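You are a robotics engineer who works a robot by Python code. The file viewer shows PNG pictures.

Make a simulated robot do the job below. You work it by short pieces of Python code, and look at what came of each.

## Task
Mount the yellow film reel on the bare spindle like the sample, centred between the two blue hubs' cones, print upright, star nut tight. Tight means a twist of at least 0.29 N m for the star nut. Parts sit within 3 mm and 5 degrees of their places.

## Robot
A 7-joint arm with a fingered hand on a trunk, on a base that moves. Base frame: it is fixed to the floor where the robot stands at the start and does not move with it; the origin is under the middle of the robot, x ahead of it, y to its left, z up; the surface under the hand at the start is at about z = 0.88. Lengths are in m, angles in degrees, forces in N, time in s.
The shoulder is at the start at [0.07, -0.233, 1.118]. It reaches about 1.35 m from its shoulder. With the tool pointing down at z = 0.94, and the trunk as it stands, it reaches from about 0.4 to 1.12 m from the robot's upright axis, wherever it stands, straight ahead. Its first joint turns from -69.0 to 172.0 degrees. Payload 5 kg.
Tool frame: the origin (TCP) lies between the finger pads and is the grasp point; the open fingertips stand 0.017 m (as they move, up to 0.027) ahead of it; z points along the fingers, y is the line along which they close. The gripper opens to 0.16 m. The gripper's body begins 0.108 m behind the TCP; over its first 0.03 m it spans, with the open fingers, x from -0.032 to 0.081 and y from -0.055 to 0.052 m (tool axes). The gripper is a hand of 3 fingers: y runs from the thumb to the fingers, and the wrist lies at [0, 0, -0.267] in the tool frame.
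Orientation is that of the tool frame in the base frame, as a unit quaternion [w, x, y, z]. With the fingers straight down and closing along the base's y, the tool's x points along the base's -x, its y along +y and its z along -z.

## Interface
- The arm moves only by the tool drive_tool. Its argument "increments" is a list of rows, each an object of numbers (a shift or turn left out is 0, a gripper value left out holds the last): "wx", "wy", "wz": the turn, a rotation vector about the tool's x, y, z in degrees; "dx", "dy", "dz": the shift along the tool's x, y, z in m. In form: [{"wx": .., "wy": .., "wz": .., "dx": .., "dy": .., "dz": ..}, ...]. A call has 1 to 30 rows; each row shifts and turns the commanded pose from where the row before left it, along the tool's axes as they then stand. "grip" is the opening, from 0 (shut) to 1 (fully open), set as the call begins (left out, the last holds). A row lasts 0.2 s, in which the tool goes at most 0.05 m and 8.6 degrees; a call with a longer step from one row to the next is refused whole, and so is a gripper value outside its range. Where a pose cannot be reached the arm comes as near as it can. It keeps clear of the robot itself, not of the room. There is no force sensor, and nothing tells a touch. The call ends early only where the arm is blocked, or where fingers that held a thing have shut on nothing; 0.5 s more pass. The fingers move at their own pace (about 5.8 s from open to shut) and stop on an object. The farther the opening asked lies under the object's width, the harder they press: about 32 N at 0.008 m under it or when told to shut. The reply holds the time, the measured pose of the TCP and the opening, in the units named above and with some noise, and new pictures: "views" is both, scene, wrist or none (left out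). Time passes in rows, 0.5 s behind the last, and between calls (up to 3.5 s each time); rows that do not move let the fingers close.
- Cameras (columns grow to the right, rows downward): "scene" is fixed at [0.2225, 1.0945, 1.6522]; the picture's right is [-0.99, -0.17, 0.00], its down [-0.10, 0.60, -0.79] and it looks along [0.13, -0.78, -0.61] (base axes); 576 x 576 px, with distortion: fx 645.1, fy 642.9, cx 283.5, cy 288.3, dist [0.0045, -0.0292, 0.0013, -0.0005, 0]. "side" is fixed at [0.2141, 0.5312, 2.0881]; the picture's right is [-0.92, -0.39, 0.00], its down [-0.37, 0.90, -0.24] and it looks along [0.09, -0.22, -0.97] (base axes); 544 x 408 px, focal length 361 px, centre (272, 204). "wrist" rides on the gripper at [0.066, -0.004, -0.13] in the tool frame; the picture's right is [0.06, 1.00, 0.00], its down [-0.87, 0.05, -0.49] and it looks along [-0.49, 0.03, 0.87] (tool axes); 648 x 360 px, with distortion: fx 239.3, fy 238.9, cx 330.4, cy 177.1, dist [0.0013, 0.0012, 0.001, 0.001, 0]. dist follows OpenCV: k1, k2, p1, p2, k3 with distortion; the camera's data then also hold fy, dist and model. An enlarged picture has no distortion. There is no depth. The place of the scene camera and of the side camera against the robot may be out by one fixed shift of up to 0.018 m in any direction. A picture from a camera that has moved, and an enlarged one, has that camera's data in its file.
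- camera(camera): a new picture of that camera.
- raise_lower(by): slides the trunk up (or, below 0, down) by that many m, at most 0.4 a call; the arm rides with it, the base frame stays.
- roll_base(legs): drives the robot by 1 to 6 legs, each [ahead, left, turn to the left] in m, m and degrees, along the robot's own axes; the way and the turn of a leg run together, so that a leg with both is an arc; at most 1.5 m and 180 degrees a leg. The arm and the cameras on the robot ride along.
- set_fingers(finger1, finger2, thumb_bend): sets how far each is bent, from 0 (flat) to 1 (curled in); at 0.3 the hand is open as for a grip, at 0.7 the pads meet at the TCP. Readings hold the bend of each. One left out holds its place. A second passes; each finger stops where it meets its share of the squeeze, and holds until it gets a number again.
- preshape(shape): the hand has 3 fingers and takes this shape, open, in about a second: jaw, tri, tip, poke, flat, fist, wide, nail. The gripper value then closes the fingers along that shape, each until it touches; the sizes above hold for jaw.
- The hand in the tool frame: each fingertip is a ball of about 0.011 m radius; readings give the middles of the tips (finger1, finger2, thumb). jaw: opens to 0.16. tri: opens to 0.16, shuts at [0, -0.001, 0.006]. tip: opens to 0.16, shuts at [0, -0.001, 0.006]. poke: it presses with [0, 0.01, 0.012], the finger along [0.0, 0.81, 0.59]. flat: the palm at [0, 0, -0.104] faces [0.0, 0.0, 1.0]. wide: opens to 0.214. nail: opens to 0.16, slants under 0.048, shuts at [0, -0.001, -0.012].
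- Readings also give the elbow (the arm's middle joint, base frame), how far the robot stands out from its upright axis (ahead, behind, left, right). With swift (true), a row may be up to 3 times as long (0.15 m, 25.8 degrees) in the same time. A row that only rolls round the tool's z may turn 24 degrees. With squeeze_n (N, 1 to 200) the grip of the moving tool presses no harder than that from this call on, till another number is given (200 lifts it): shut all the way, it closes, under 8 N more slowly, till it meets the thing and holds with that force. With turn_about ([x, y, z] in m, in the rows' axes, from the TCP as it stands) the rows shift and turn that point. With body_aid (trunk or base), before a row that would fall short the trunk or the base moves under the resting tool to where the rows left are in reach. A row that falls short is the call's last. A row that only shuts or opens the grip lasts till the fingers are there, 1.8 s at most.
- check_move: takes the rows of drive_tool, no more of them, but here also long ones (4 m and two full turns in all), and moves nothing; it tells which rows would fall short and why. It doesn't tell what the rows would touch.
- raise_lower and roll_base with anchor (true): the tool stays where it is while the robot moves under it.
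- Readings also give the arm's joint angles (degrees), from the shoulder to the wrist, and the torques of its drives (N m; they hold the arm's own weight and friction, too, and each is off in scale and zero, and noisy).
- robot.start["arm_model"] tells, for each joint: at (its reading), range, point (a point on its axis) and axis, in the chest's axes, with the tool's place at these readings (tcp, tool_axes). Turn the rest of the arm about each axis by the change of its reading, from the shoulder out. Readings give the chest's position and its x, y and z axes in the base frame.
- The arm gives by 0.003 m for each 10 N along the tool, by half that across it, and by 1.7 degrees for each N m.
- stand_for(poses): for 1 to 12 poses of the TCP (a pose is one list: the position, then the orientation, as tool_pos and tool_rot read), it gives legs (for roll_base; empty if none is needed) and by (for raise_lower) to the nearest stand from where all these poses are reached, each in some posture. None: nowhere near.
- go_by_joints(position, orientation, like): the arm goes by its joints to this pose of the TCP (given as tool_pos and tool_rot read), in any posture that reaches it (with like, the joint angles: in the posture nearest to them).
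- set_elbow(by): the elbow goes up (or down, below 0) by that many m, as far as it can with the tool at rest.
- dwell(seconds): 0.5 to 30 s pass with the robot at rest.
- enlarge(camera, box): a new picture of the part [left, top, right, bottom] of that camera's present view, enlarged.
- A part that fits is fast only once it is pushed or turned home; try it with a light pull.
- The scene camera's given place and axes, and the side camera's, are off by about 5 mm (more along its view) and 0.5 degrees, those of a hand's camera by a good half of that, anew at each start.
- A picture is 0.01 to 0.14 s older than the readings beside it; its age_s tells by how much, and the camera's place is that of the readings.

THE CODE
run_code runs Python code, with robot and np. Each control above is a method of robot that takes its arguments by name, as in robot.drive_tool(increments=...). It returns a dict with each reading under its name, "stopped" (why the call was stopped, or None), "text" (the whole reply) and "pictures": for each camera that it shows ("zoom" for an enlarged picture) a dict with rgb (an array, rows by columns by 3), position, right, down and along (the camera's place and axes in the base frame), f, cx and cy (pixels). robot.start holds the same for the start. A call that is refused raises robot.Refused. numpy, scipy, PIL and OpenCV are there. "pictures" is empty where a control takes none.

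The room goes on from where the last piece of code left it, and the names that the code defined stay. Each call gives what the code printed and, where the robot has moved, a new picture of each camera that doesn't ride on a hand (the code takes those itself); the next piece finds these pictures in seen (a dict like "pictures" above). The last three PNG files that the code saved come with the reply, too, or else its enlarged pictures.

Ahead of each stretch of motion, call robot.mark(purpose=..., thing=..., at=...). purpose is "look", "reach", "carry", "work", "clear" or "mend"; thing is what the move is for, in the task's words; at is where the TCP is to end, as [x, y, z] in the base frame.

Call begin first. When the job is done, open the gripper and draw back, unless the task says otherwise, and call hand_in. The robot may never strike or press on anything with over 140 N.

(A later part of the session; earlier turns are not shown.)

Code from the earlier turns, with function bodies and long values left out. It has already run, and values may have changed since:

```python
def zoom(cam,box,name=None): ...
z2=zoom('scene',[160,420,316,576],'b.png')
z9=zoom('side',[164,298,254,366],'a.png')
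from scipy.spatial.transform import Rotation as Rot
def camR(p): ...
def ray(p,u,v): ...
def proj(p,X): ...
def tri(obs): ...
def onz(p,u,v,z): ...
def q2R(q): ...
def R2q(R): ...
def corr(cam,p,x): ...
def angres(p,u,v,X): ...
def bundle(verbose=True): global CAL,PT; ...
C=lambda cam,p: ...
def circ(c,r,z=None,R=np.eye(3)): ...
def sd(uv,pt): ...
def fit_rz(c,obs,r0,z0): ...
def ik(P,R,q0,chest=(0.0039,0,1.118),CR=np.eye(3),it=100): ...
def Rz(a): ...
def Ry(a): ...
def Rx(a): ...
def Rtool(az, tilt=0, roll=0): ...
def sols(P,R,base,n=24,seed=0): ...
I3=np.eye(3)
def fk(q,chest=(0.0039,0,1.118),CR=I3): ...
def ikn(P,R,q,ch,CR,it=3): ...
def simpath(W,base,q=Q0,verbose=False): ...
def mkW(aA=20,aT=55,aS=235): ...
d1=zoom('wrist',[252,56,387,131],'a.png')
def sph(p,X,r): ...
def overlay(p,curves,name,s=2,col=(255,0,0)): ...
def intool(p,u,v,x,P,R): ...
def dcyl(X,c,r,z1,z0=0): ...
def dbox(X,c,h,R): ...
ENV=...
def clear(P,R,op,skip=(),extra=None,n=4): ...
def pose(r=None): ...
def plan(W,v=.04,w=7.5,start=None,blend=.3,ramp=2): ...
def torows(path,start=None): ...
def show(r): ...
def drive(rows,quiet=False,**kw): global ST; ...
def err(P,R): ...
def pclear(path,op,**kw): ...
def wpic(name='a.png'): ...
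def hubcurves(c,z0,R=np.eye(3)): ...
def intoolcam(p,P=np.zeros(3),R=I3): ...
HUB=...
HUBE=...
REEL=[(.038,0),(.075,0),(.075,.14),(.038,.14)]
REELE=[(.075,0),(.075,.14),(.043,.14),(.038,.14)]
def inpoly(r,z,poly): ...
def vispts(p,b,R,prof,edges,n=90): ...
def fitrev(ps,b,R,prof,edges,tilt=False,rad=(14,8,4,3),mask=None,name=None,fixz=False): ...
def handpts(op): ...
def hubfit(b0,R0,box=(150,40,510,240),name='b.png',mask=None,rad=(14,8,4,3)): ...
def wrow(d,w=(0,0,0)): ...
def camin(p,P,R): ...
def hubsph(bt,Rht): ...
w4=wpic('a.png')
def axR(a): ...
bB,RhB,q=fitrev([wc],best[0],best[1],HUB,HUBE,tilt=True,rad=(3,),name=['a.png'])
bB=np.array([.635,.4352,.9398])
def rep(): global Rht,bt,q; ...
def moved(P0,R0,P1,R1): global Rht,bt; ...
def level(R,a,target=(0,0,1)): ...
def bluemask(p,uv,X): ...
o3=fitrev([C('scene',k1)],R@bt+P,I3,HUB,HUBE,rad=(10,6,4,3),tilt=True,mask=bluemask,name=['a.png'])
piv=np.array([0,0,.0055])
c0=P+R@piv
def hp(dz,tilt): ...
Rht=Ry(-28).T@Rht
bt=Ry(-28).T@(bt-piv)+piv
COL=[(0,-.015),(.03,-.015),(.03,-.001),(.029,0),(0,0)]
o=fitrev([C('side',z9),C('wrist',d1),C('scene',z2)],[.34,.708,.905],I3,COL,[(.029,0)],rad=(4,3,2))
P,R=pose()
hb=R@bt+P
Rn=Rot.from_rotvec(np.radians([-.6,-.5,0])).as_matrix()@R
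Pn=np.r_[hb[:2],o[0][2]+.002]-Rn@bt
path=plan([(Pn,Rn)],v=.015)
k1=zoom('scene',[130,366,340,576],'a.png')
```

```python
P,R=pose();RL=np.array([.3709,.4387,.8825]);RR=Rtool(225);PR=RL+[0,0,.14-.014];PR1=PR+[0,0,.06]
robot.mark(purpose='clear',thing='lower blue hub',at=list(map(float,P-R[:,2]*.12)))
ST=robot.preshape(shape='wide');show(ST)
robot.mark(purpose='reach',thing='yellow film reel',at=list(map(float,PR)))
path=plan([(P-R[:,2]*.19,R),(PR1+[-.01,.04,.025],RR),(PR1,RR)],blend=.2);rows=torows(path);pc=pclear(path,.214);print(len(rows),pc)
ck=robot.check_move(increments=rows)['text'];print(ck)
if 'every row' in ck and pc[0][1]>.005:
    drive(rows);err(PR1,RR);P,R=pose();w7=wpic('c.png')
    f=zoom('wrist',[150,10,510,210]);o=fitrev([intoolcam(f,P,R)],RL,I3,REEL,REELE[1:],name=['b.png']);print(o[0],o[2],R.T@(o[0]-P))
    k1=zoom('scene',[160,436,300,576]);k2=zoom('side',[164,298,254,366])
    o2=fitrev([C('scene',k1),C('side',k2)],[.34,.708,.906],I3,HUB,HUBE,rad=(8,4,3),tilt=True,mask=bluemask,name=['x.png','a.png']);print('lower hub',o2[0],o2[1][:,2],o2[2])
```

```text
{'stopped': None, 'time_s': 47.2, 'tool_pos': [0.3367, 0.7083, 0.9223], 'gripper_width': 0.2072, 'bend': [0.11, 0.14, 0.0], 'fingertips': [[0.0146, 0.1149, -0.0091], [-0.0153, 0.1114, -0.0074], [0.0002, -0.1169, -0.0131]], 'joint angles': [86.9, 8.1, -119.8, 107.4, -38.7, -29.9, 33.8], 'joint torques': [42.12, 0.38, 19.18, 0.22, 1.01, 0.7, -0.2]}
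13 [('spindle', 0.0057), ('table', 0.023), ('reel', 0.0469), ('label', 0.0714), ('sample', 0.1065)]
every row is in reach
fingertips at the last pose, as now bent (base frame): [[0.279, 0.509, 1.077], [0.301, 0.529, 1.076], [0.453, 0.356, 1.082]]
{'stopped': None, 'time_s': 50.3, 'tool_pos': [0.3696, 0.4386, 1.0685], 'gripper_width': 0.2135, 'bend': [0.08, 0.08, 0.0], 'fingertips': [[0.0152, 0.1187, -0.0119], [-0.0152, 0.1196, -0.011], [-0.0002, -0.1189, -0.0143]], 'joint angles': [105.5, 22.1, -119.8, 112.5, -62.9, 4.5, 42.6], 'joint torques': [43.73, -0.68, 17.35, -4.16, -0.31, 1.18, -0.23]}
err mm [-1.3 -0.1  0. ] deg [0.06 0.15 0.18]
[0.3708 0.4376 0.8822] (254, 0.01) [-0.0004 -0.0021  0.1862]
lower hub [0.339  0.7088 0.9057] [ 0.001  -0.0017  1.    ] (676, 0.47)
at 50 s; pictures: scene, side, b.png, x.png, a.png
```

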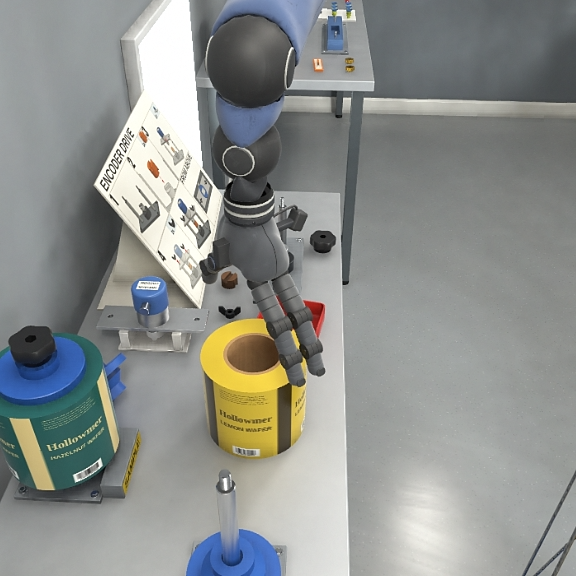

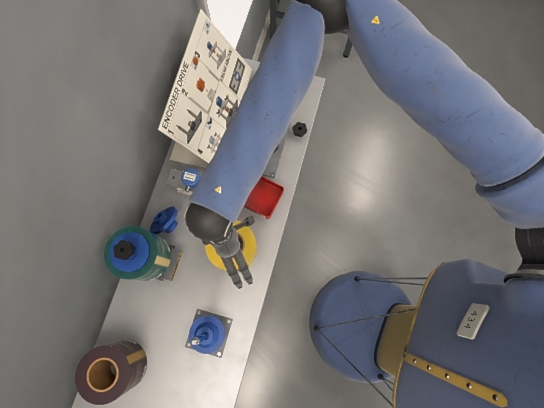

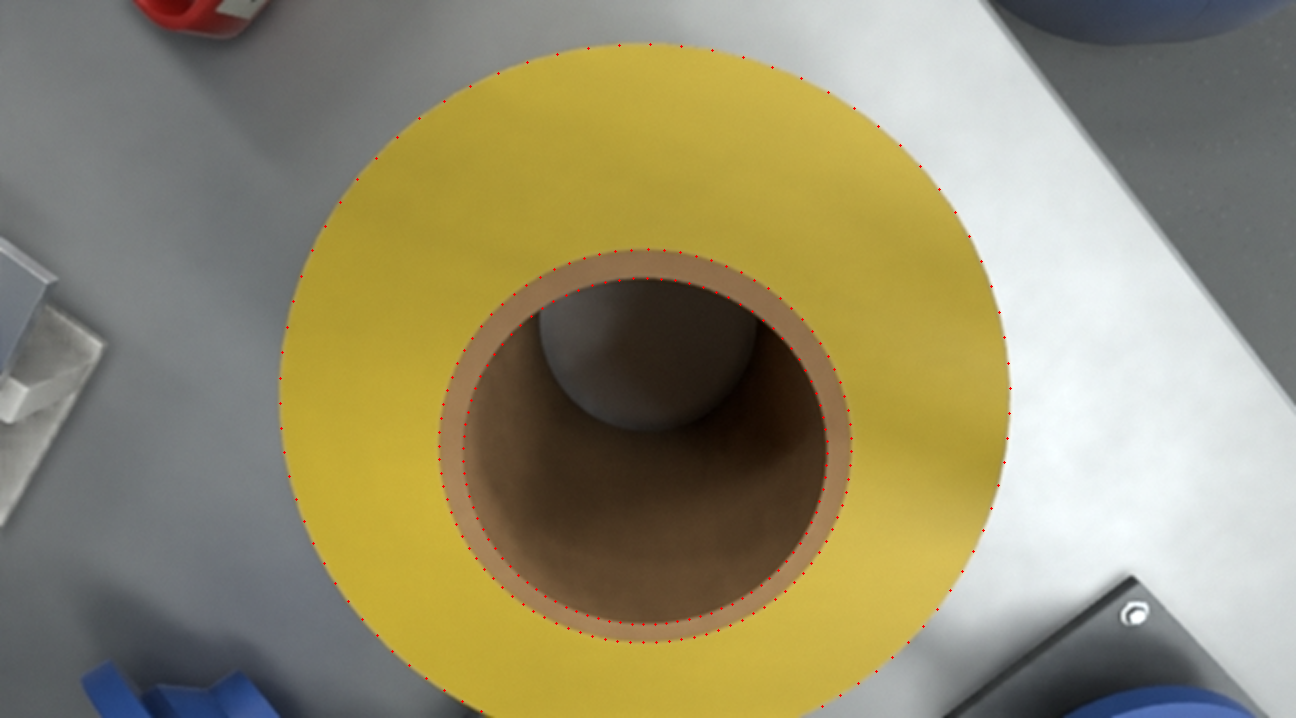

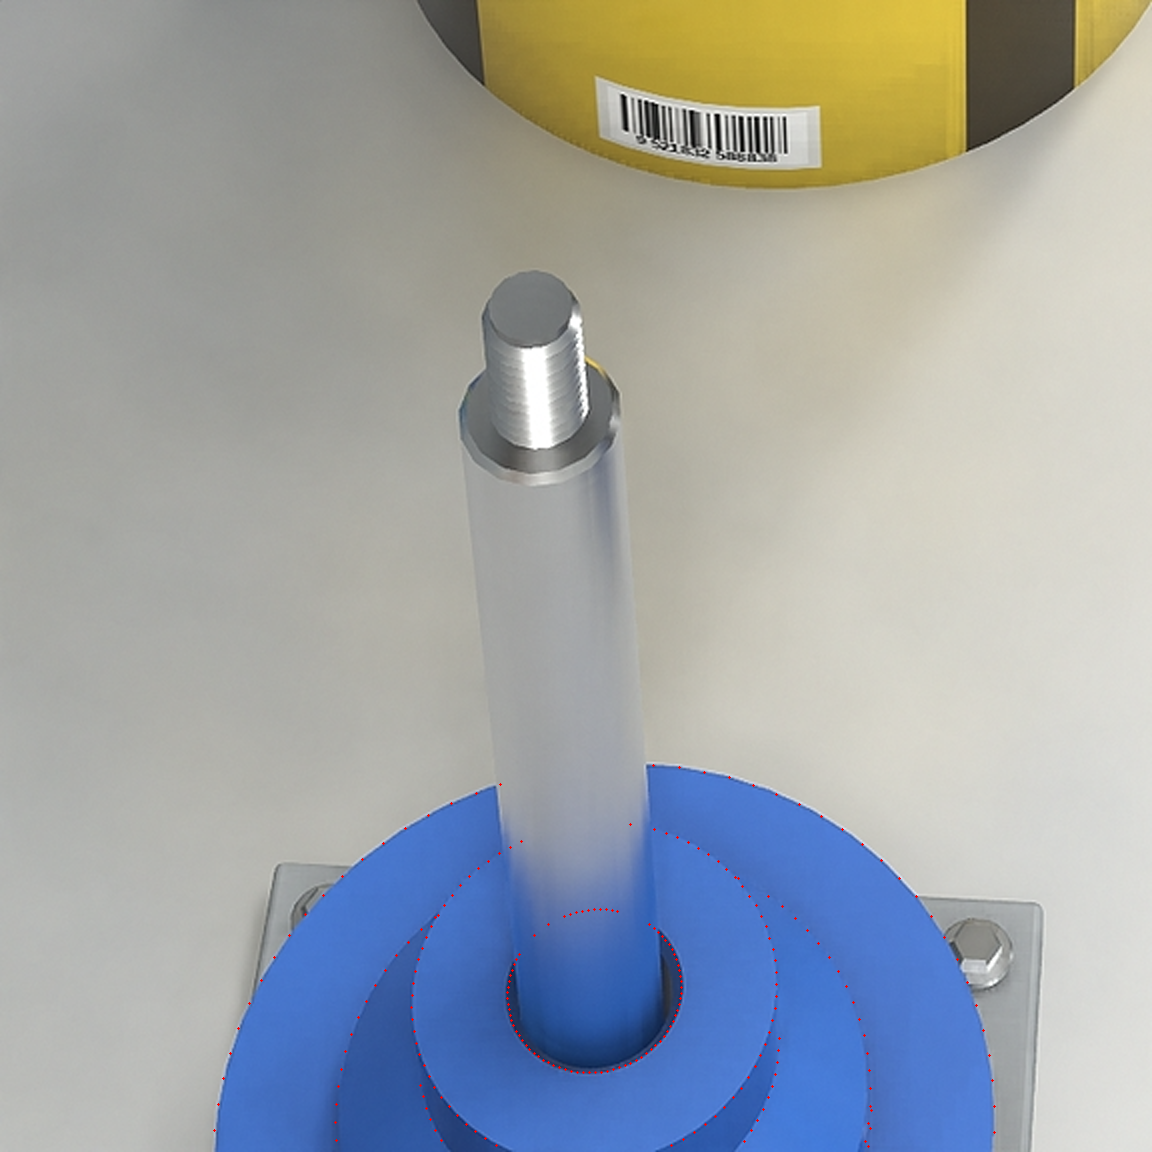

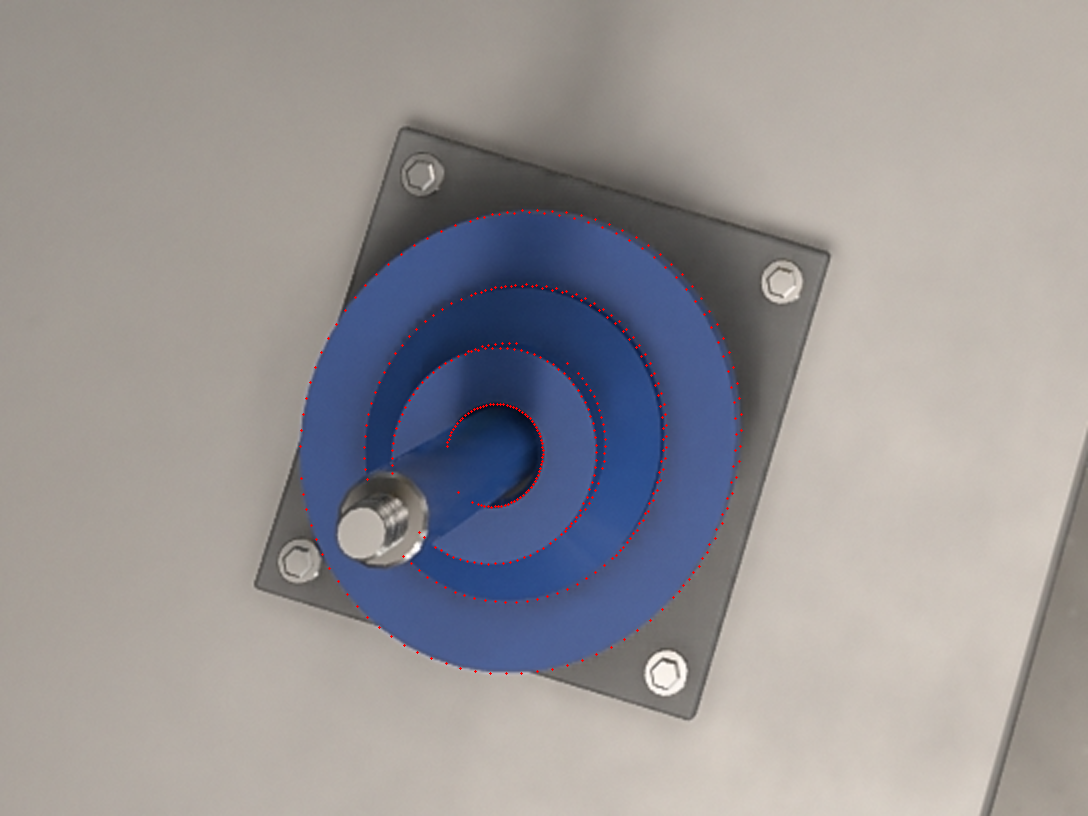

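```python
def reelrep(box=(96,40,564,300)):
    global rt,Rrt
    f=zoom('wrist',list(box));E=REELE[1:]+[(.038,0)]
    o=fitrev([intoolcam(f)],rt,Rrt,REEL,E);rt,Rrt,q=fitrev([intoolcam(f)],o[0],Rrt,REEL,E,tilt=True,rad=(6,4,3),name=['b.png']);P,R=pose()
    t_=(np.array(ST['fingertips'])-rt)@Rrt
    print('reel top in tool',rt+.14*Rrt[:,2],Rrt[:,2],q,'world',R@rt+P,R@Rrt[:,2],'tips',np.hypot(t_[:,0],t_[:,1]),t_[:,2])
P,R=pose();Pn=P+R@[-.0004,-.001,.0612]
drive(torows(plan([(Pn,R)],v=.02)),grip=.8,squeeze_n=200);T_free=ST['joint torques']
drive([{},{},{},{},{},{}],grip=0)
rt=np.array([0,-.001,.125]);Rrt=R.T;reelrep()
robot.mark(purpose='carry',thing='yellow film reel',at=[.34,.708,1.057])
drive([{'dz':-.003},{'dz':-.005},{'dz':-.005},{'dz':-.003}]);reelrep();g=zoom('scene',[160,270,360,470],'a.png')
```

```text
{'stopped': None, 'time_s': 52.0, 'tool_pos': [0.3712, 0.4377, 1.0078], 'gripper_width': 0.1613, 'bend': [0.3, 0.3, 0.28], 'fingertips': [[0.0157, 0.0921, 0.0047], [-0.0154, 0.0897, 0.0047], [-0.0002, -0.0889, 0.0046]], 'joint angles': [101.0, 21.2, -122.0, 110.0, -60.5, 0.4, 41.0], 'joint torques': [44.66, -0.13, 16.8, -3.15, -0.04, 1.26, -0.33]}
{'stopped': None, 'time_s': 54.3, 'tool_pos': [0.3721, 0.4378, 1.0071], 'gripper_width': 0.1425, 'bend': [0.35, 0.35, 0.34], 'fingertips': [[0.0147, 0.0793, 0.0077], [-0.0156, 0.08, 0.0077], [-0.0004, -0.0835, 0.0045]], 'joint angles': [101.0, 21.3, -122.0, 110.0, -60.5, 0.5, 41.0], 'joint torques': [43.19, -0.81, 18.58, -3.13, 0.34, 1.94, -0.22]}
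reel top in tool [-0.0004  0.0006 -0.0156] [ 0.0015  0.0016 -1.    ] (295, 0.02) world [0.3719 0.4389 0.8827] [ 0.0012 -0.0029  1.    ] tips [0.0802 0.0809 0.084 ] [0.1168 0.1168 0.1197]
{'stopped': None, 'time_s': 55.6, 'tool_pos': [0.3725, 0.436, 1.0232], 'gripper_width': 0.1424, 'bend': [0.35, 0.35, 0.34], 'fingertips': [[0.0147, 0.0793, 0.0077], [-0.0156, 0.08, 0.0077], [-0.0009, -0.0827, 0.0061]], 'joint angles': [102.6, 21.4, -121.9, 110.9, -60.8, 1.5, 41.6], 'joint torques': [53.53, 0.77, 25.29, -5.2, -0.02, 1.26, -0.14]}
reel top in tool [-0.0005  0.0006 -0.0151] [-0.0013  0.0003 -1.    ] (296, 0.03) world [0.372  0.4368 0.8983] [0.0033 0.0001 1.    ] tips [0.0801 0.0808 0.0833] [0.1172 0.1173 0.1188]
at 56 s; pictures: scene, side, b.png, a.png
```

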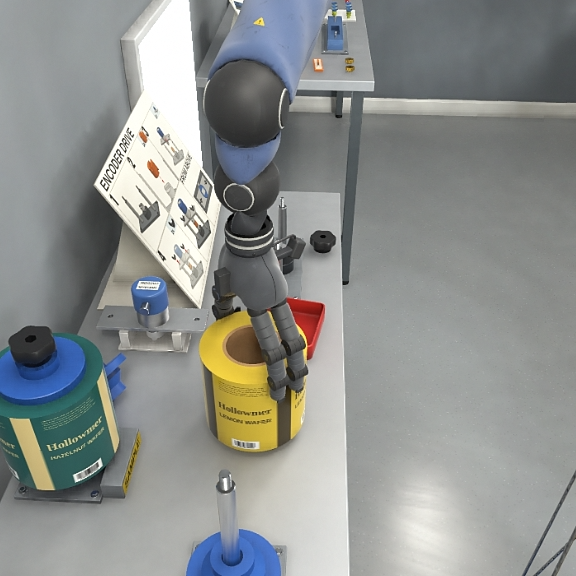

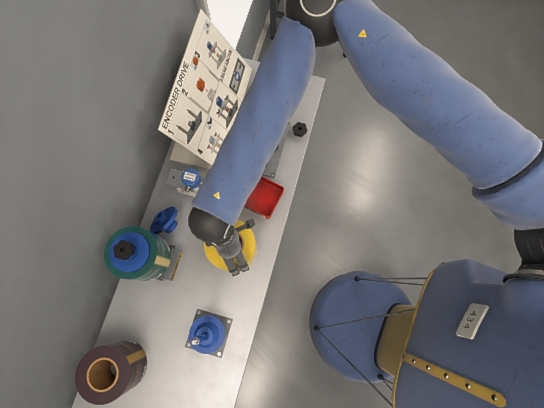

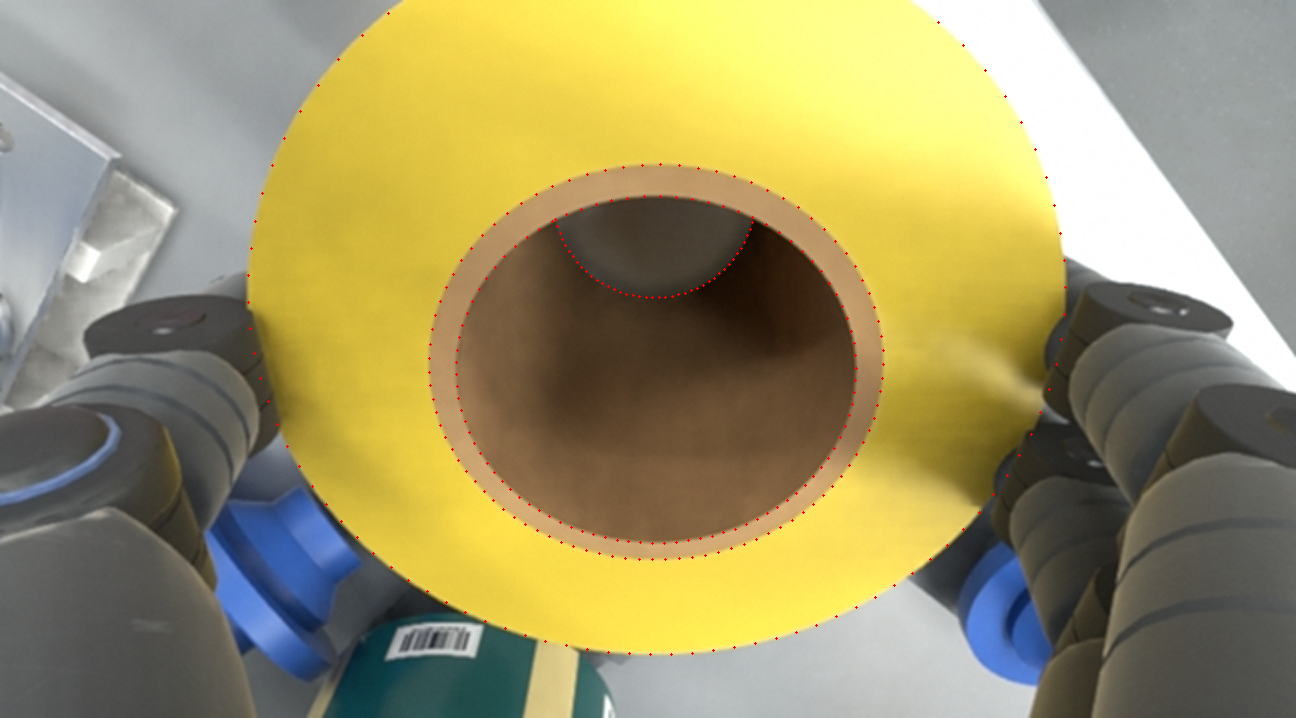

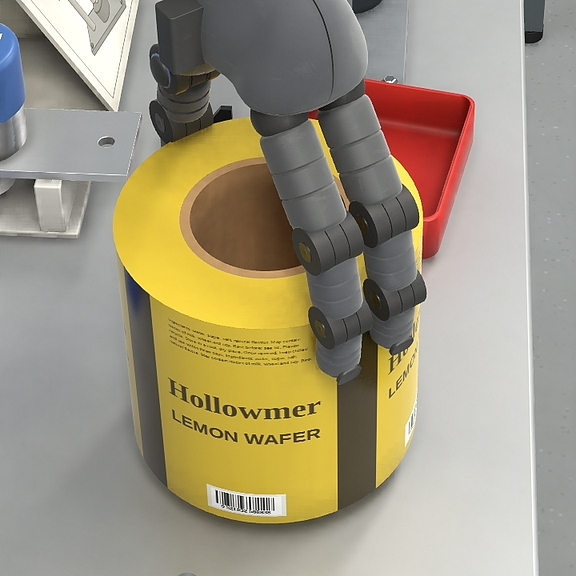

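```python
def reelsph(rt,Rrt):
    th=np.linspace(0,2*np.pi,36,endpoint=False);o=[]
    for r,h in((.069,.006),(.044,.006),(.056,.006),(.069,.04),(.069,.07),(.069,.1),(.069,.134)):
        o.append(np.c_[np.c_[r*np.cos(th),r*np.sin(th),h+0*th]@Rrt.T+rt,.006+0*th])
    return np.concatenate(o)
P,R=pose();z_before=(rt+.14*Rrt[:,2])[2]
drive(torows(plan([(P+[0,.015,.05],R)],v=.02)));reelrep()
slip=(rt+.14*Rrt[:,2])[2]-z_before;print('slip',slip)
P,R=pose();RS=level(Rtool(225),Rrt[:,2]);AX=np.array([.3398,.7082,0]);Ph=AX+[0,0,1.145]-RS@rt
path=plan([(Ph+[.02,-.19,0],RS),(Ph,RS),(Ph-[0,0,.06],RS)],v=.028,blend=.15,ramp=3);rows=torows(path);pc=pclear(path,.143,skip=('reel',),extra=reelsph(rt,Rrt));print(len(rows),pc)
ck=robot.check_move(increments=rows)['text'];print(ck)
if 'every row' in ck and pc[0][1]>.012 and slip<.0008:
    drive(rows);reelrep();g=zoom('scene',[110,290,350,530],'a.png')
```

```text
{'stopped': None, 'time_s': 57.1, 'tool_pos': [0.3708, 0.4524, 1.074], 'gripper_width': 0.1424, 'bend': [0.35, 0.35, 0.34], 'fingertips': [[0.0147, 0.0793, 0.0077], [-0.0156, 0.08, 0.0077], [-0.0009, -0.0827, 0.0061]], 'joint angles': [105.6, 20.9, -119.0, 112.1, -63.5, 5.0, 43.6], 'joint torques': [52.57, -0.11, 25.42, -5.52, -0.22, 1.19, -0.21]}
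reel top in tool [-0.0005  0.0006 -0.015 ] [ 0.0043 -0.0001 -1.    ] (297, 0.02) world [0.3706 0.4534 0.949 ] [ 0.0007 -0.0016  1.    ] tips [0.0801 0.0808 0.0833] [0.1173 0.1172 0.1189]
slip 3.490237020770115e-05
20 [('spindle', 0.0249), ('table', 0.0715), ('tray', 0.0896), ('label', 0.0958), ('sample', 0.1095)]
every row is in reach
fingertips at the last pose, as now bent (base frame): [[0.274, 0.754, 1.202], [0.295, 0.776, 1.201], [0.4, 0.649, 1.203]]
{'stopped': None, 'time_s': 61.6, 'tool_pos': [0.3419, 0.7078, 1.2077], 'gripper_width': 0.1423, 'bend': [0.35, 0.35, 0.34], 'fingertips': [[0.0147, 0.0793, 0.0077], [-0.0156, 0.08, 0.0077], [-0.0009, -0.0827, 0.0061]], 'joint angles': [112.6, -1.4, -107.7, 99.3, -68.6, 19.3, 56.3], 'joint torques': [50.65, 9.34, 26.26, -10.2, -0.24, 1.35, -0.28]}
reel top in tool [-0.0004  0.0007 -0.015 ] [ 0.0079 -0.     -1.    ] (297, 0.24) world [0.3419 0.7088 1.0827] [-0.0008 -0.0014  1.    ] tips [0.0801 0.0807 0.0834] [0.1174 0.1172 0.1189]
at 62 s; pictures: scene, side, b.png, a.png
```

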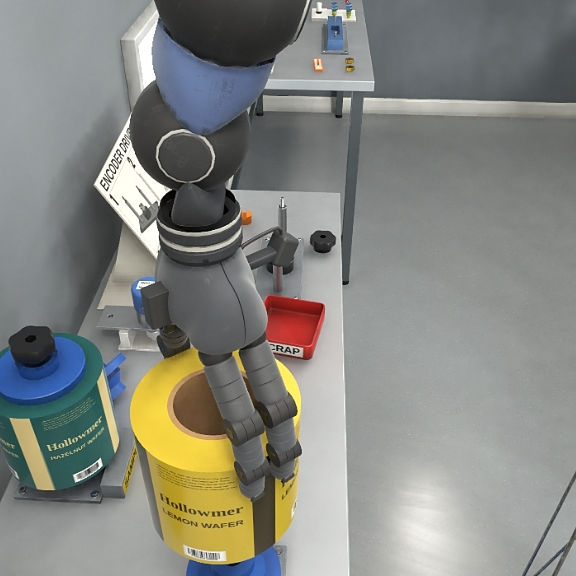

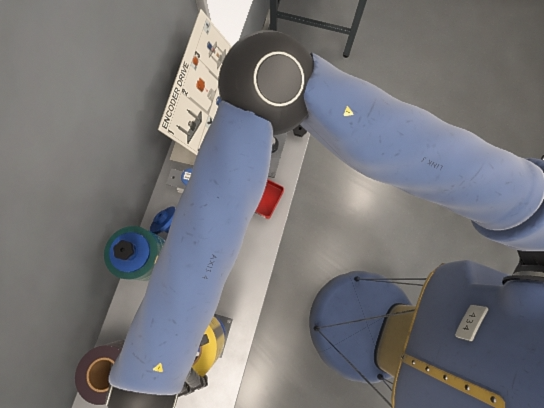

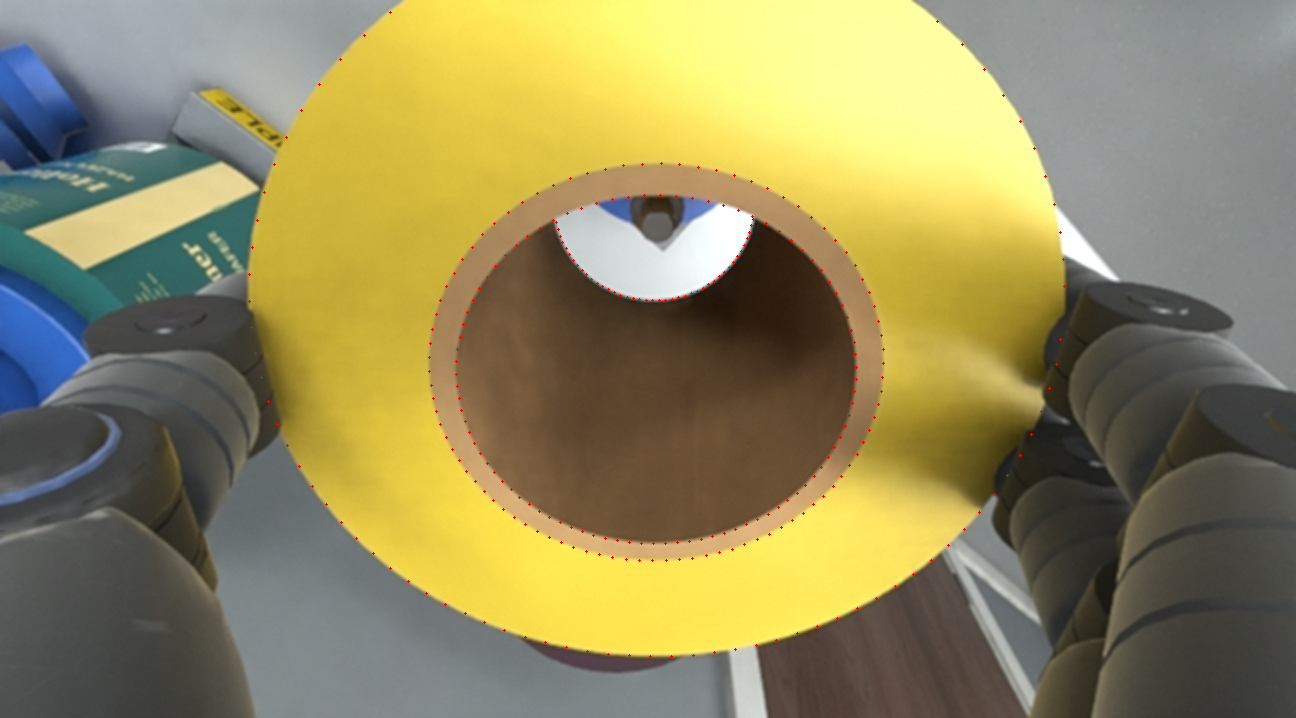

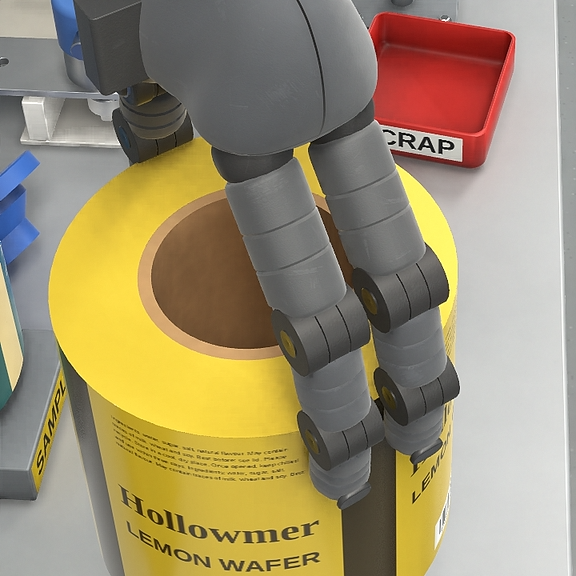

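```python
P,R=pose();rb=R@rt+P
o=fitrev([C('scene',g)],rb,I3,REEL,REELE,rad=(8,4,3));print(o[0],o[2])
d=np.r_[np.array([.3395,.7085])-(o[0][:2]+rb[:2])/2,.9312-rb[2]];print(d)
rows=torows(plan([(P+d+[0,0,.016],R)],v=.022,ramp=2))+[wrow([0,0,-z]) for z in(.005,.004,.003,.002,.002)]
drive(rows);reelrep();g=zoom('scene',[120,366,330,576],'a.png');P,R=pose()
o=fitrev([C('scene',g)],R@rt+P,I3,REEL,REELE,rad=(8,4,3),tilt=True);print(o[0],o[1][:,2],o[2])
```

```text
[0.3421 0.7079 1.0819] (244, 0.2)
[-0.0025  0.0001 -0.1515]
{'stopped': None, 'time_s': 64.8, 'tool_pos': [0.3393, 0.7101, 1.057], 'gripper_width': 0.1423, 'bend': [0.35, 0.35, 0.34], 'fingertips': [[0.0147, 0.0793, 0.0077], [-0.0156, 0.08, 0.0077], [-0.0009, -0.0827, 0.0061]], 'joint angles': [102.7, -4.2, -114.9, 96.9, -63.3, 9.3, 56.0], 'joint torques': [51.62, 3.96, 26.32, -6.8, 0.37, 1.56, -0.27]}
reel top in tool [-0.0006  0.0006 -0.0149] [ 0.0003  0.0032 -1.    ] (283, 0.22) world [0.3398 0.7102 0.9319] [-0.004   0.0058  1.    ] tips [0.0802 0.0809 0.0833] [0.1176 0.1176 0.1187]
[0.339  0.7091 0.9314] [-0.0003  0.0079  1.    ] (216, 0.21)
at 65 s; pictures: scene, side, b.png, a.png
```

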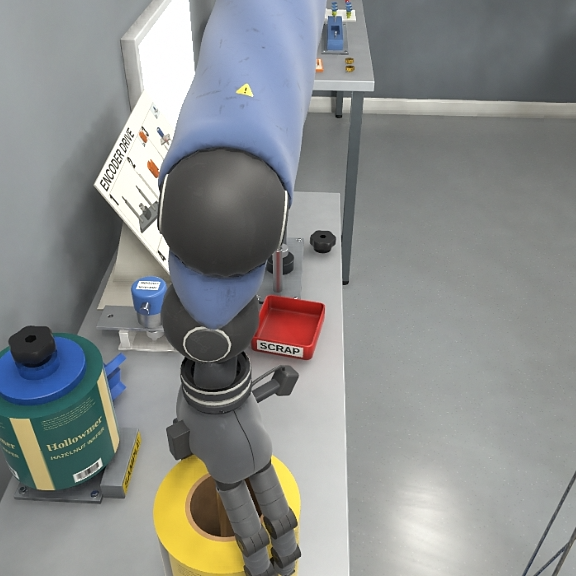

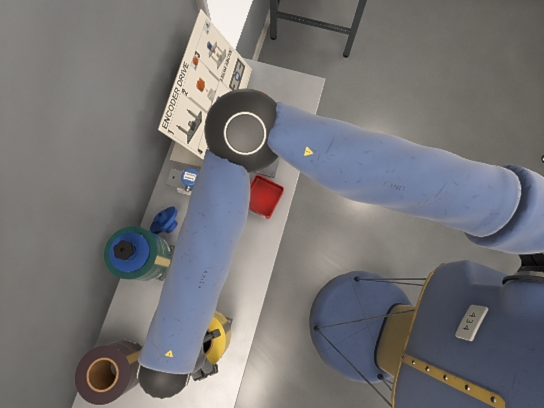

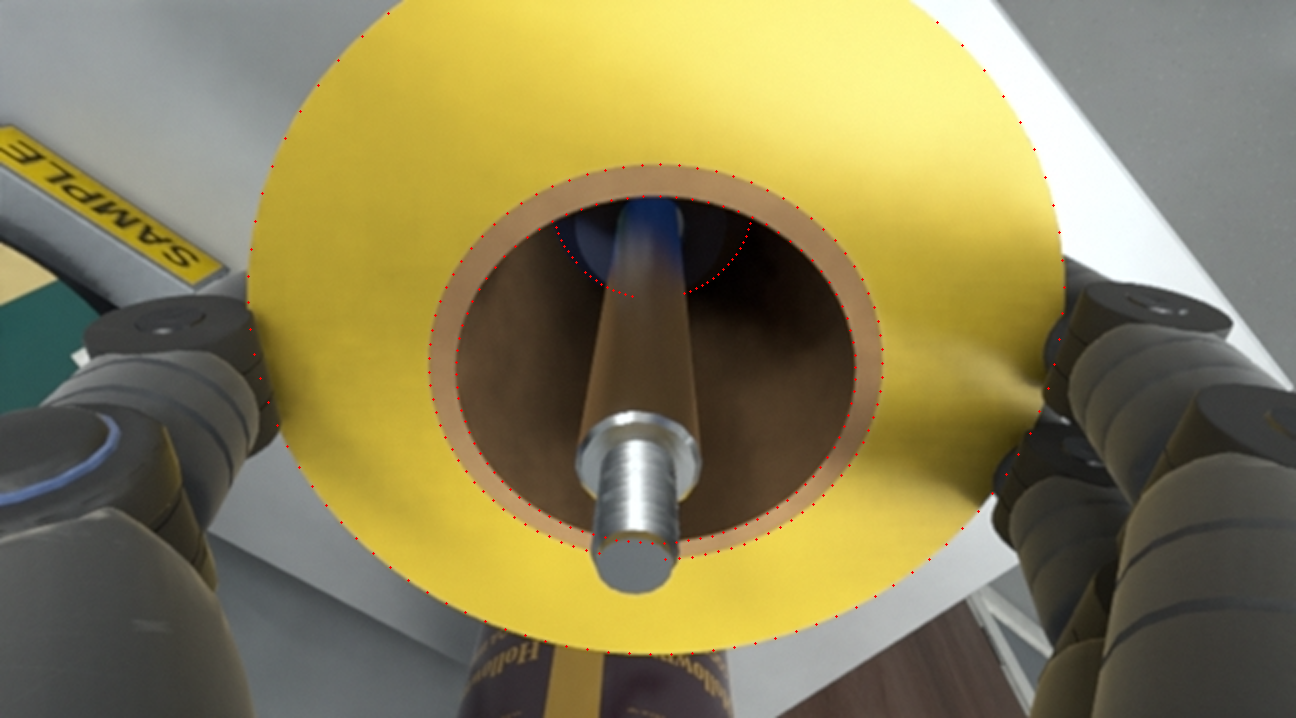

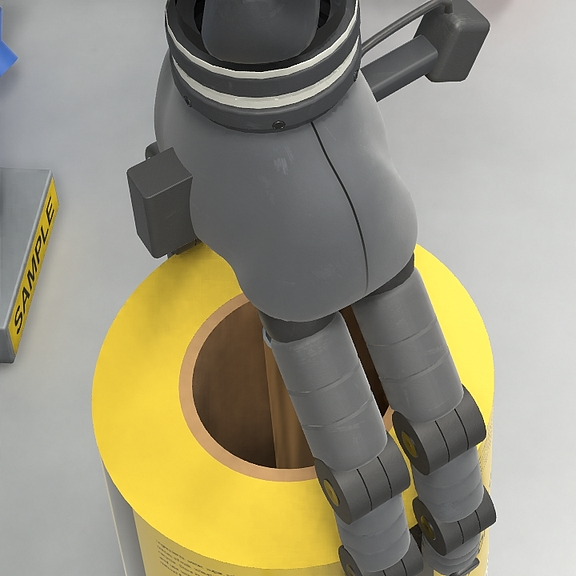

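```python
h1=zoom('scene',[70,320,190,440]);h2=zoom('side',[120,186,210,254]);P,R=pose()
o=fitrev([C('scene',h1),C('side',h2)],bB,RhB,HUB,HUBE,tilt=True,rad=(8,4,3),mask=bluemask,name=['a.png','b.png']);print(o[0],o[1][:,2],o[2])
def pinch(b,a,psi,rr=.045):
    eu=np.array([0,0,1.])-a*a[2];eu/=np.linalg.norm(eu);eh=np.cross(eu,a)
    u=eu*np.cos(np.radians(psi))+eh*np.sin(np.radians(psi));R=np.c_[np.cross(a,-u),a,-u]
    return b+a*.02+u*(rr+.006),R
ENV['reel']=lambda X:dcyl(X,AX,.0755,1.072)
for psi in(0,10,20,30):
    Pp,Rp=pinch(bB,RhB[:,2],psi);print(psi,Pp,Rp[:,2],clear(Pp,Rp,.04,n=5))
Pp,Rp=pinch(bB,RhB[:,2],15)
def Rplace(phi,pitch=0):
    z=np.array([np.cos(np.radians(phi)),np.sin(np.radians(phi)),0]);y=np.array([0,0,-1.]);return np.c_[np.cross(y,z),y,z]@Rx(-pitch)
print(Rplace(60,30)[:,2])
for phi in(45,60,75,90,100):
    Rq=Rplace(phi);Pq=AX+[0,0,1.18]-Rq[:,2]*.051
    W=[('up',P+[0,0,.1],R),('pre',Pp-Rp[:,2]*.1,Rp),('p',Pp,Rp),('l',[.5,.44,1.0],Rplace(20,15)),('hi',Pq,Rq),('lo',Pq-[0,0,.07],Rq),('pit',Pq-[0,0,.08],Rplace(phi,40))]
    print(phi,np.round(simpath(W,(-.301,.483,0,1.498),ST['joint angles'],verbose=phi==75)))
```

```text
[0.6361 0.4363 0.9389] [-0.7085  0.259  -0.6565] (594, 0.86)
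0 [0.5893 0.4518 0.9651] [ 0.6185 -0.224  -0.7532] [('hubB', 0.0076), ('sample', 0.0091), ('label', 0.031), ('spl', 0.0433), ('table', 0.0463)]
10 [0.5868 0.4433 0.9645] [ 0.6682 -0.0573 -0.7418] [('hubB', 0.0075), ('sample', 0.0252), ('label', 0.04), ('table', 0.0439), ('spl', 0.0483)]
20 [0.5853 0.4347 0.9627] [ 0.6976  0.1111 -0.7078] [('hubB', 0.0075), ('sample', 0.0332), ('table', 0.0405), ('label', 0.0495), ('spl', 0.0533)]
30 [0.5848 0.4262 0.9599] [ 0.7059  0.2761 -0.6523] [('hubB', 0.0076), ('table', 0.0363), ('sample', 0.0411), ('enc', 0.0497), ('label', 0.0571)]
[ 0.433  0.75  -0.5  ]
45 [  19.   12.   15. -156. -184.  -77. -163.]
60 [  19.   12.   15. -156. -195. -102. -217.]
up 19 [ 110.   -3. -112.   99.  -65.   17.   57.] [0.3  0.31 1.68] [0.31 0.71 1.51]
pre 12 [ 105.   17. -135.  113.  -45.  -45.   13.] [0.3  0.12 1.62] [0.34 0.43 1.33]
p 15 [  94.   20. -130.  100.  -38.  -44.   -3.] [0.31 0.09 1.52] [0.4  0.41 1.25]
l -156 [  95.  -26. -204.  110.   76.  -87.  -50.] [0.27 0.51 1.53] [0.29 0.31 1.16]
hi -200 [  59.  -71. -269.  121.   12. -127.   50.] [-0.04  0.77  1.39] [0.22 0.47 1.23]
lo -116 [  63.  -67. -257.  115.    8. -126.   45.] [-0.01  0.75  1.38] [0.22 0.47 1.16]
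pit -131 [  50.  -73. -278.  120.  -63. -117.  117.] [-0.07  0.77  1.37] [0.2  0.49 1.22]
75 [  19.   12.   15. -156. -200. -116. -131.]
90 [  19.   12.   15. -156. -225. -125. -139.]
100 [  19.   12.   15. -156. -228. -125. -136.]
at 65 s; pictures: a.png, b.png
```

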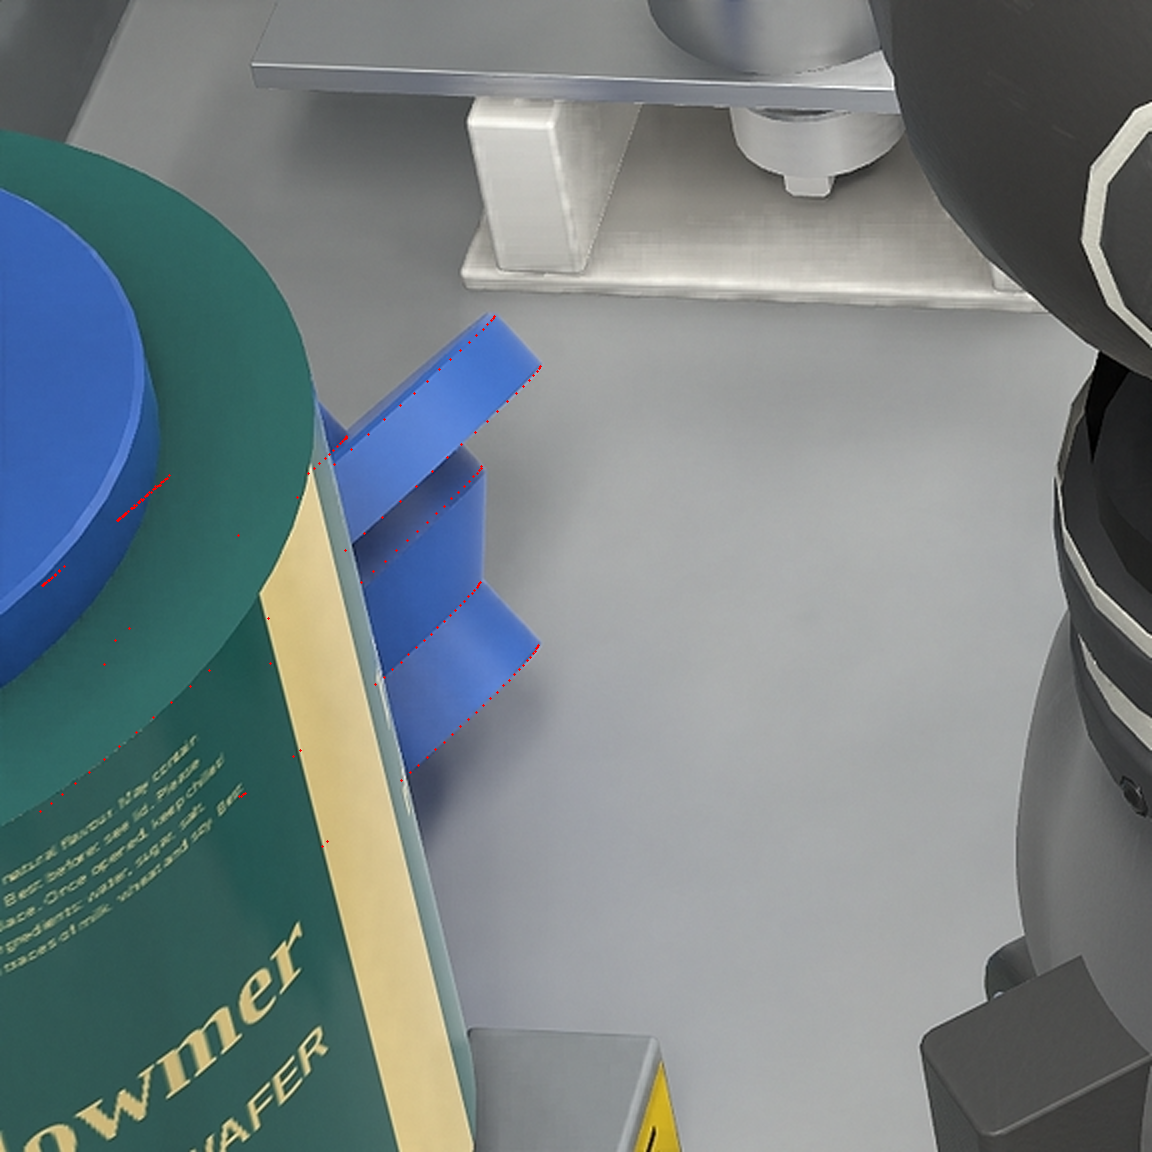

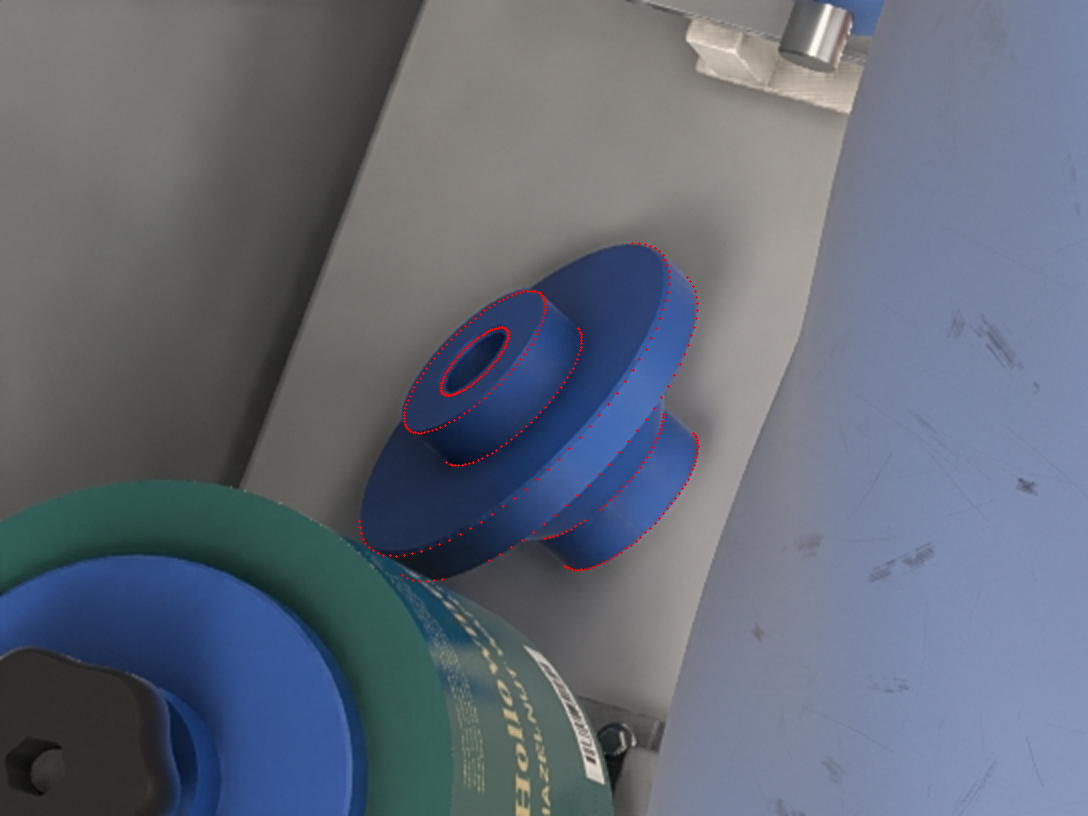

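```python
bB=np.array([.6356,.4358,.9395]);aB=np.array([-.7084,.258,-.657]);aB/=np.linalg.norm(aB);RhB=axR(aB);HBS=hubsph(bB,RhB)
Pp,Rp=pinch(bB,aB,18)
for z in(1.498,1.4,1.3,1.2,1.1):
  for phi in(60,75,90,105):
    Rq=Rplace(phi);Pq=AX+[0,0,1.18]-Rq[:,2]*.051
    W=[('pre',P+[0,0,.1],R),('p0',Pp-Rp[:,2]*.1,Rp),('p',Pp,Rp),('l',[.5,.42,1.03],Rplace(55,35)),('l2',[.44,.47,1.15],Rplace(phi,15)),('hi',Pq,Rq),('lo',Pq-[0,0,.07],Rq),('pit',Pq-[0,0,.08],Rplace(phi,40))]
    print(z,phi,np.round(simpath(W,(-.301,.483,0,z),ST['joint angles'],verbose=(phi==90 and z in(1.498,1.2)))))
wc=intoolcam(w4)
for nm,u,v,x in(('fj3',958/2,293/2,.0275),('fj2',1125/2,385/2,.0285),('tj3',395/2,319/2,.013),('tj2',205/2,417/2,.015)):print(nm,intool(wc,u,v,x,np.zeros(3),I3))
```

```text
1.498 60 [ 19.  12.  15.   4.  10.  18.  20. -82.]
1.498 75 [19. 12. 15.  4.  9. 21. 26. 22.]
pre 19 [ 110.   -3. -112.   99.  -65.   17.   57.] [0.3  0.31 1.68] [0.31 0.71 1.51]
p0 12 [ 104.   21. -135.  114.  -39.  -46.    6.] [0.3  0.08 1.61] [0.34 0.39 1.32]
p 15 [  93.   22. -129.  101.  -33.  -45.   -9.] [0.3  0.07 1.51] [0.4  0.39 1.24]
l 4 [ 100.   40. -143.  110.   13.  -11.  -91.] [ 0.22 -0.08  1.56] [0.35 0.17 1.24]
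l2 8 [  96.   45. -132.  103.   18.   32. -105.] [ 0.19 -0.12  1.52] [0.39 0.14 1.25]
hi 22 [  81.   36. -120.  112.   25.   17. -110.] [ 0.23 -0.06  1.41] [0.31 0.3  1.19]
lo 28 [  74.   35. -118.  107.   24.   20. -114.] [ 0.23 -0.05  1.35] [0.31 0.3  1.12]
pit 27 [  95.   29. -120.  115.  -13.    1. -100.] [0.28 0.01 1.53] [0.34 0.38 1.33]
1.498 90 [19. 12. 15.  4.  8. 22. 28. 27.]
1.498 105 [19. 12. 15.  4.  8. 25. 31. 24.]
1.4 60 [17. 15. 17. 13. 19. 11. 13. 12.]
1.4 75 [17. 15. 17. 13. 20. 18. 20. 18.]
1.4 90 [17. 15. 17. 13. 19. 27. 29. 26.]
1.4 105 [17. 15. 17. 13. 19. 33. 37. 31.]
1.3 60 [ 16.  17.  19.  19.  17.   7.   8. -91.]
1.3 75 [16. 17. 19. 19. 24. 14. 15. 14.]
1.3 90 [16. 17. 19. 19. 25. 23. 24. 23.]
1.3 105 [16. 17. 19. 19. 24. 34. 35. 33.]
1.2 60 [ 15.  19.  20.  21.  16.   5.   5. -93.]
1.2 75 [15. 19. 20. 21. 23. 12. 12. 13.]
pre 15 [ 133.   -1. -107.   93.  -69.   43.   51.] [0.19 0.3  1.58] [0.28 0.71 1.49]
p0 19 [ 131.   24. -128.  122.  -51.  -22.   15.] [0.18 0.06 1.53] [0.3  0.4  1.31]
p 20 [ 120.   24. -126.  112.  -50.  -26.    7.] [0.24 0.06 1.45] [0.37 0.4  1.24]
l 21 [ 118.   51. -123.  120.  -19.   -3.  -76.] [ 0.11 -0.17  1.36] [0.33 0.18 1.24]
l2 27 [ 109.   54. -113.  112.   -2.   35.  -90.] [ 0.11 -0.18  1.31] [0.39 0.14 1.24]
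hi 22 [  98.   43. -104.  122.   11.   11.  -89.] [ 0.2  -0.1   1.26] [0.32 0.3  1.18]
lo 22 [  92.   42. -106.  122.   12.   12.  -96.] [ 0.21 -0.1   1.21] [0.32 0.3  1.11]
pit 22 [ 116.   33. -108.  119.  -25.   15.  -79.] [ 0.21 -0.03  1.41] [0.32 0.38 1.33]
1.2 90 [15. 19. 20. 21. 27. 22. 22. 22.]
1.2 105 [15. 19. 20. 21. 28. 32. 33. 32.]
1.1 60 [ 15.  20.  21.  23.  17.   6.   5. -91.]
1.1 75 [15. 20. 21. 23. 24. 13. 12. 14.]
1.1 90 [15. 20. 21. 23. 28. 22. 21. 23.]
1.1 105 [15. 20. 21. 23. 30. 33. 32. 33.]
fj3 [ 0.0275  0.0652 -0.0226]
fj2 [ 0.0285  0.0696 -0.0616]
tj3 [ 0.013  -0.0631 -0.0233]
tj2 [ 0.015  -0.0721 -0.0642]
at 65 s; pictures: none, as the robot has not moved
```

```python
drive([{'dz':.0015,'dy':-.0005},{'dz':.0015,'dy':-.0005}])
P,R=pose();robot.mark(purpose='clear',thing='yellow film reel',at=list(map(float,P+[0,0,.06])))
drive([{},{},{},{}]+torows(plan([(P+[0,0,.06],R)],v=.025)),grip=.88)
P,R=pose();rt=R.T@(AX+[0,0,.9315]-P);reelrep(box=(96,0,564,260))
g=zoom('scene',[120,366,330,576],'a.png')
o=fitrev([C('scene',g)],R@rt+P,I3,REEL,REELE,rad=(8,4,3),tilt=True);print(o[0],o[0]+.14*o[1][:,2],o[1][:,2],o[2])
```

```text
{'stopped': None, 'time_s': 65.4, 'tool_pos': [0.3394, 0.7088, 1.0567], 'gripper_width': 0.1423, 'bend': [0.35, 0.35, 0.34], 'fingertips': [[0.0147, 0.0793, 0.0077], [-0.0156, 0.08, 0.0077], [-0.0009, -0.0827, 0.0061]], 'joint angles': [102.5, -4.0, -114.9, 96.9, -63.1, 9.3, 55.7], 'joint torques': [49.4, 3.98, 23.21, -6.75, 0.16, 1.54, -0.21]}
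{'stopped': None, 'time_s': 69.2, 'tool_pos': [0.3407, 0.7078, 1.1152], 'gripper_width': 0.19, 'bend': [0.19, 0.19, 0.08], 'fingertips': [[0.0143, 0.105, -0.0029], [-0.0149, 0.1046, -0.0019], [0.0006, -0.1062, -0.004]], 'joint angles': [106.5, -3.0, -112.4, 98.4, -64.8, 13.0, 56.4], 'joint torques': [43.31, 4.28, 17.99, -7.17, -0.09, 1.35, -0.24]}
reel top in tool [-0.0005  0.001   0.0434] [ 0.0025  0.003  -1.    ] (308, 0.18) world [0.3404 0.709  0.9318] [-0.0013 -0.0007  1.    ] tips [0.1049 0.1044 0.1074] [0.1866 0.1855 0.187 ]
[0.3367 0.7123 0.9345] [0.3384 0.7114 1.0745] [ 0.0119 -0.0065  0.9999] (228, 0.27)
at 69 s; pictures: scene, side, b.png, a.png
```

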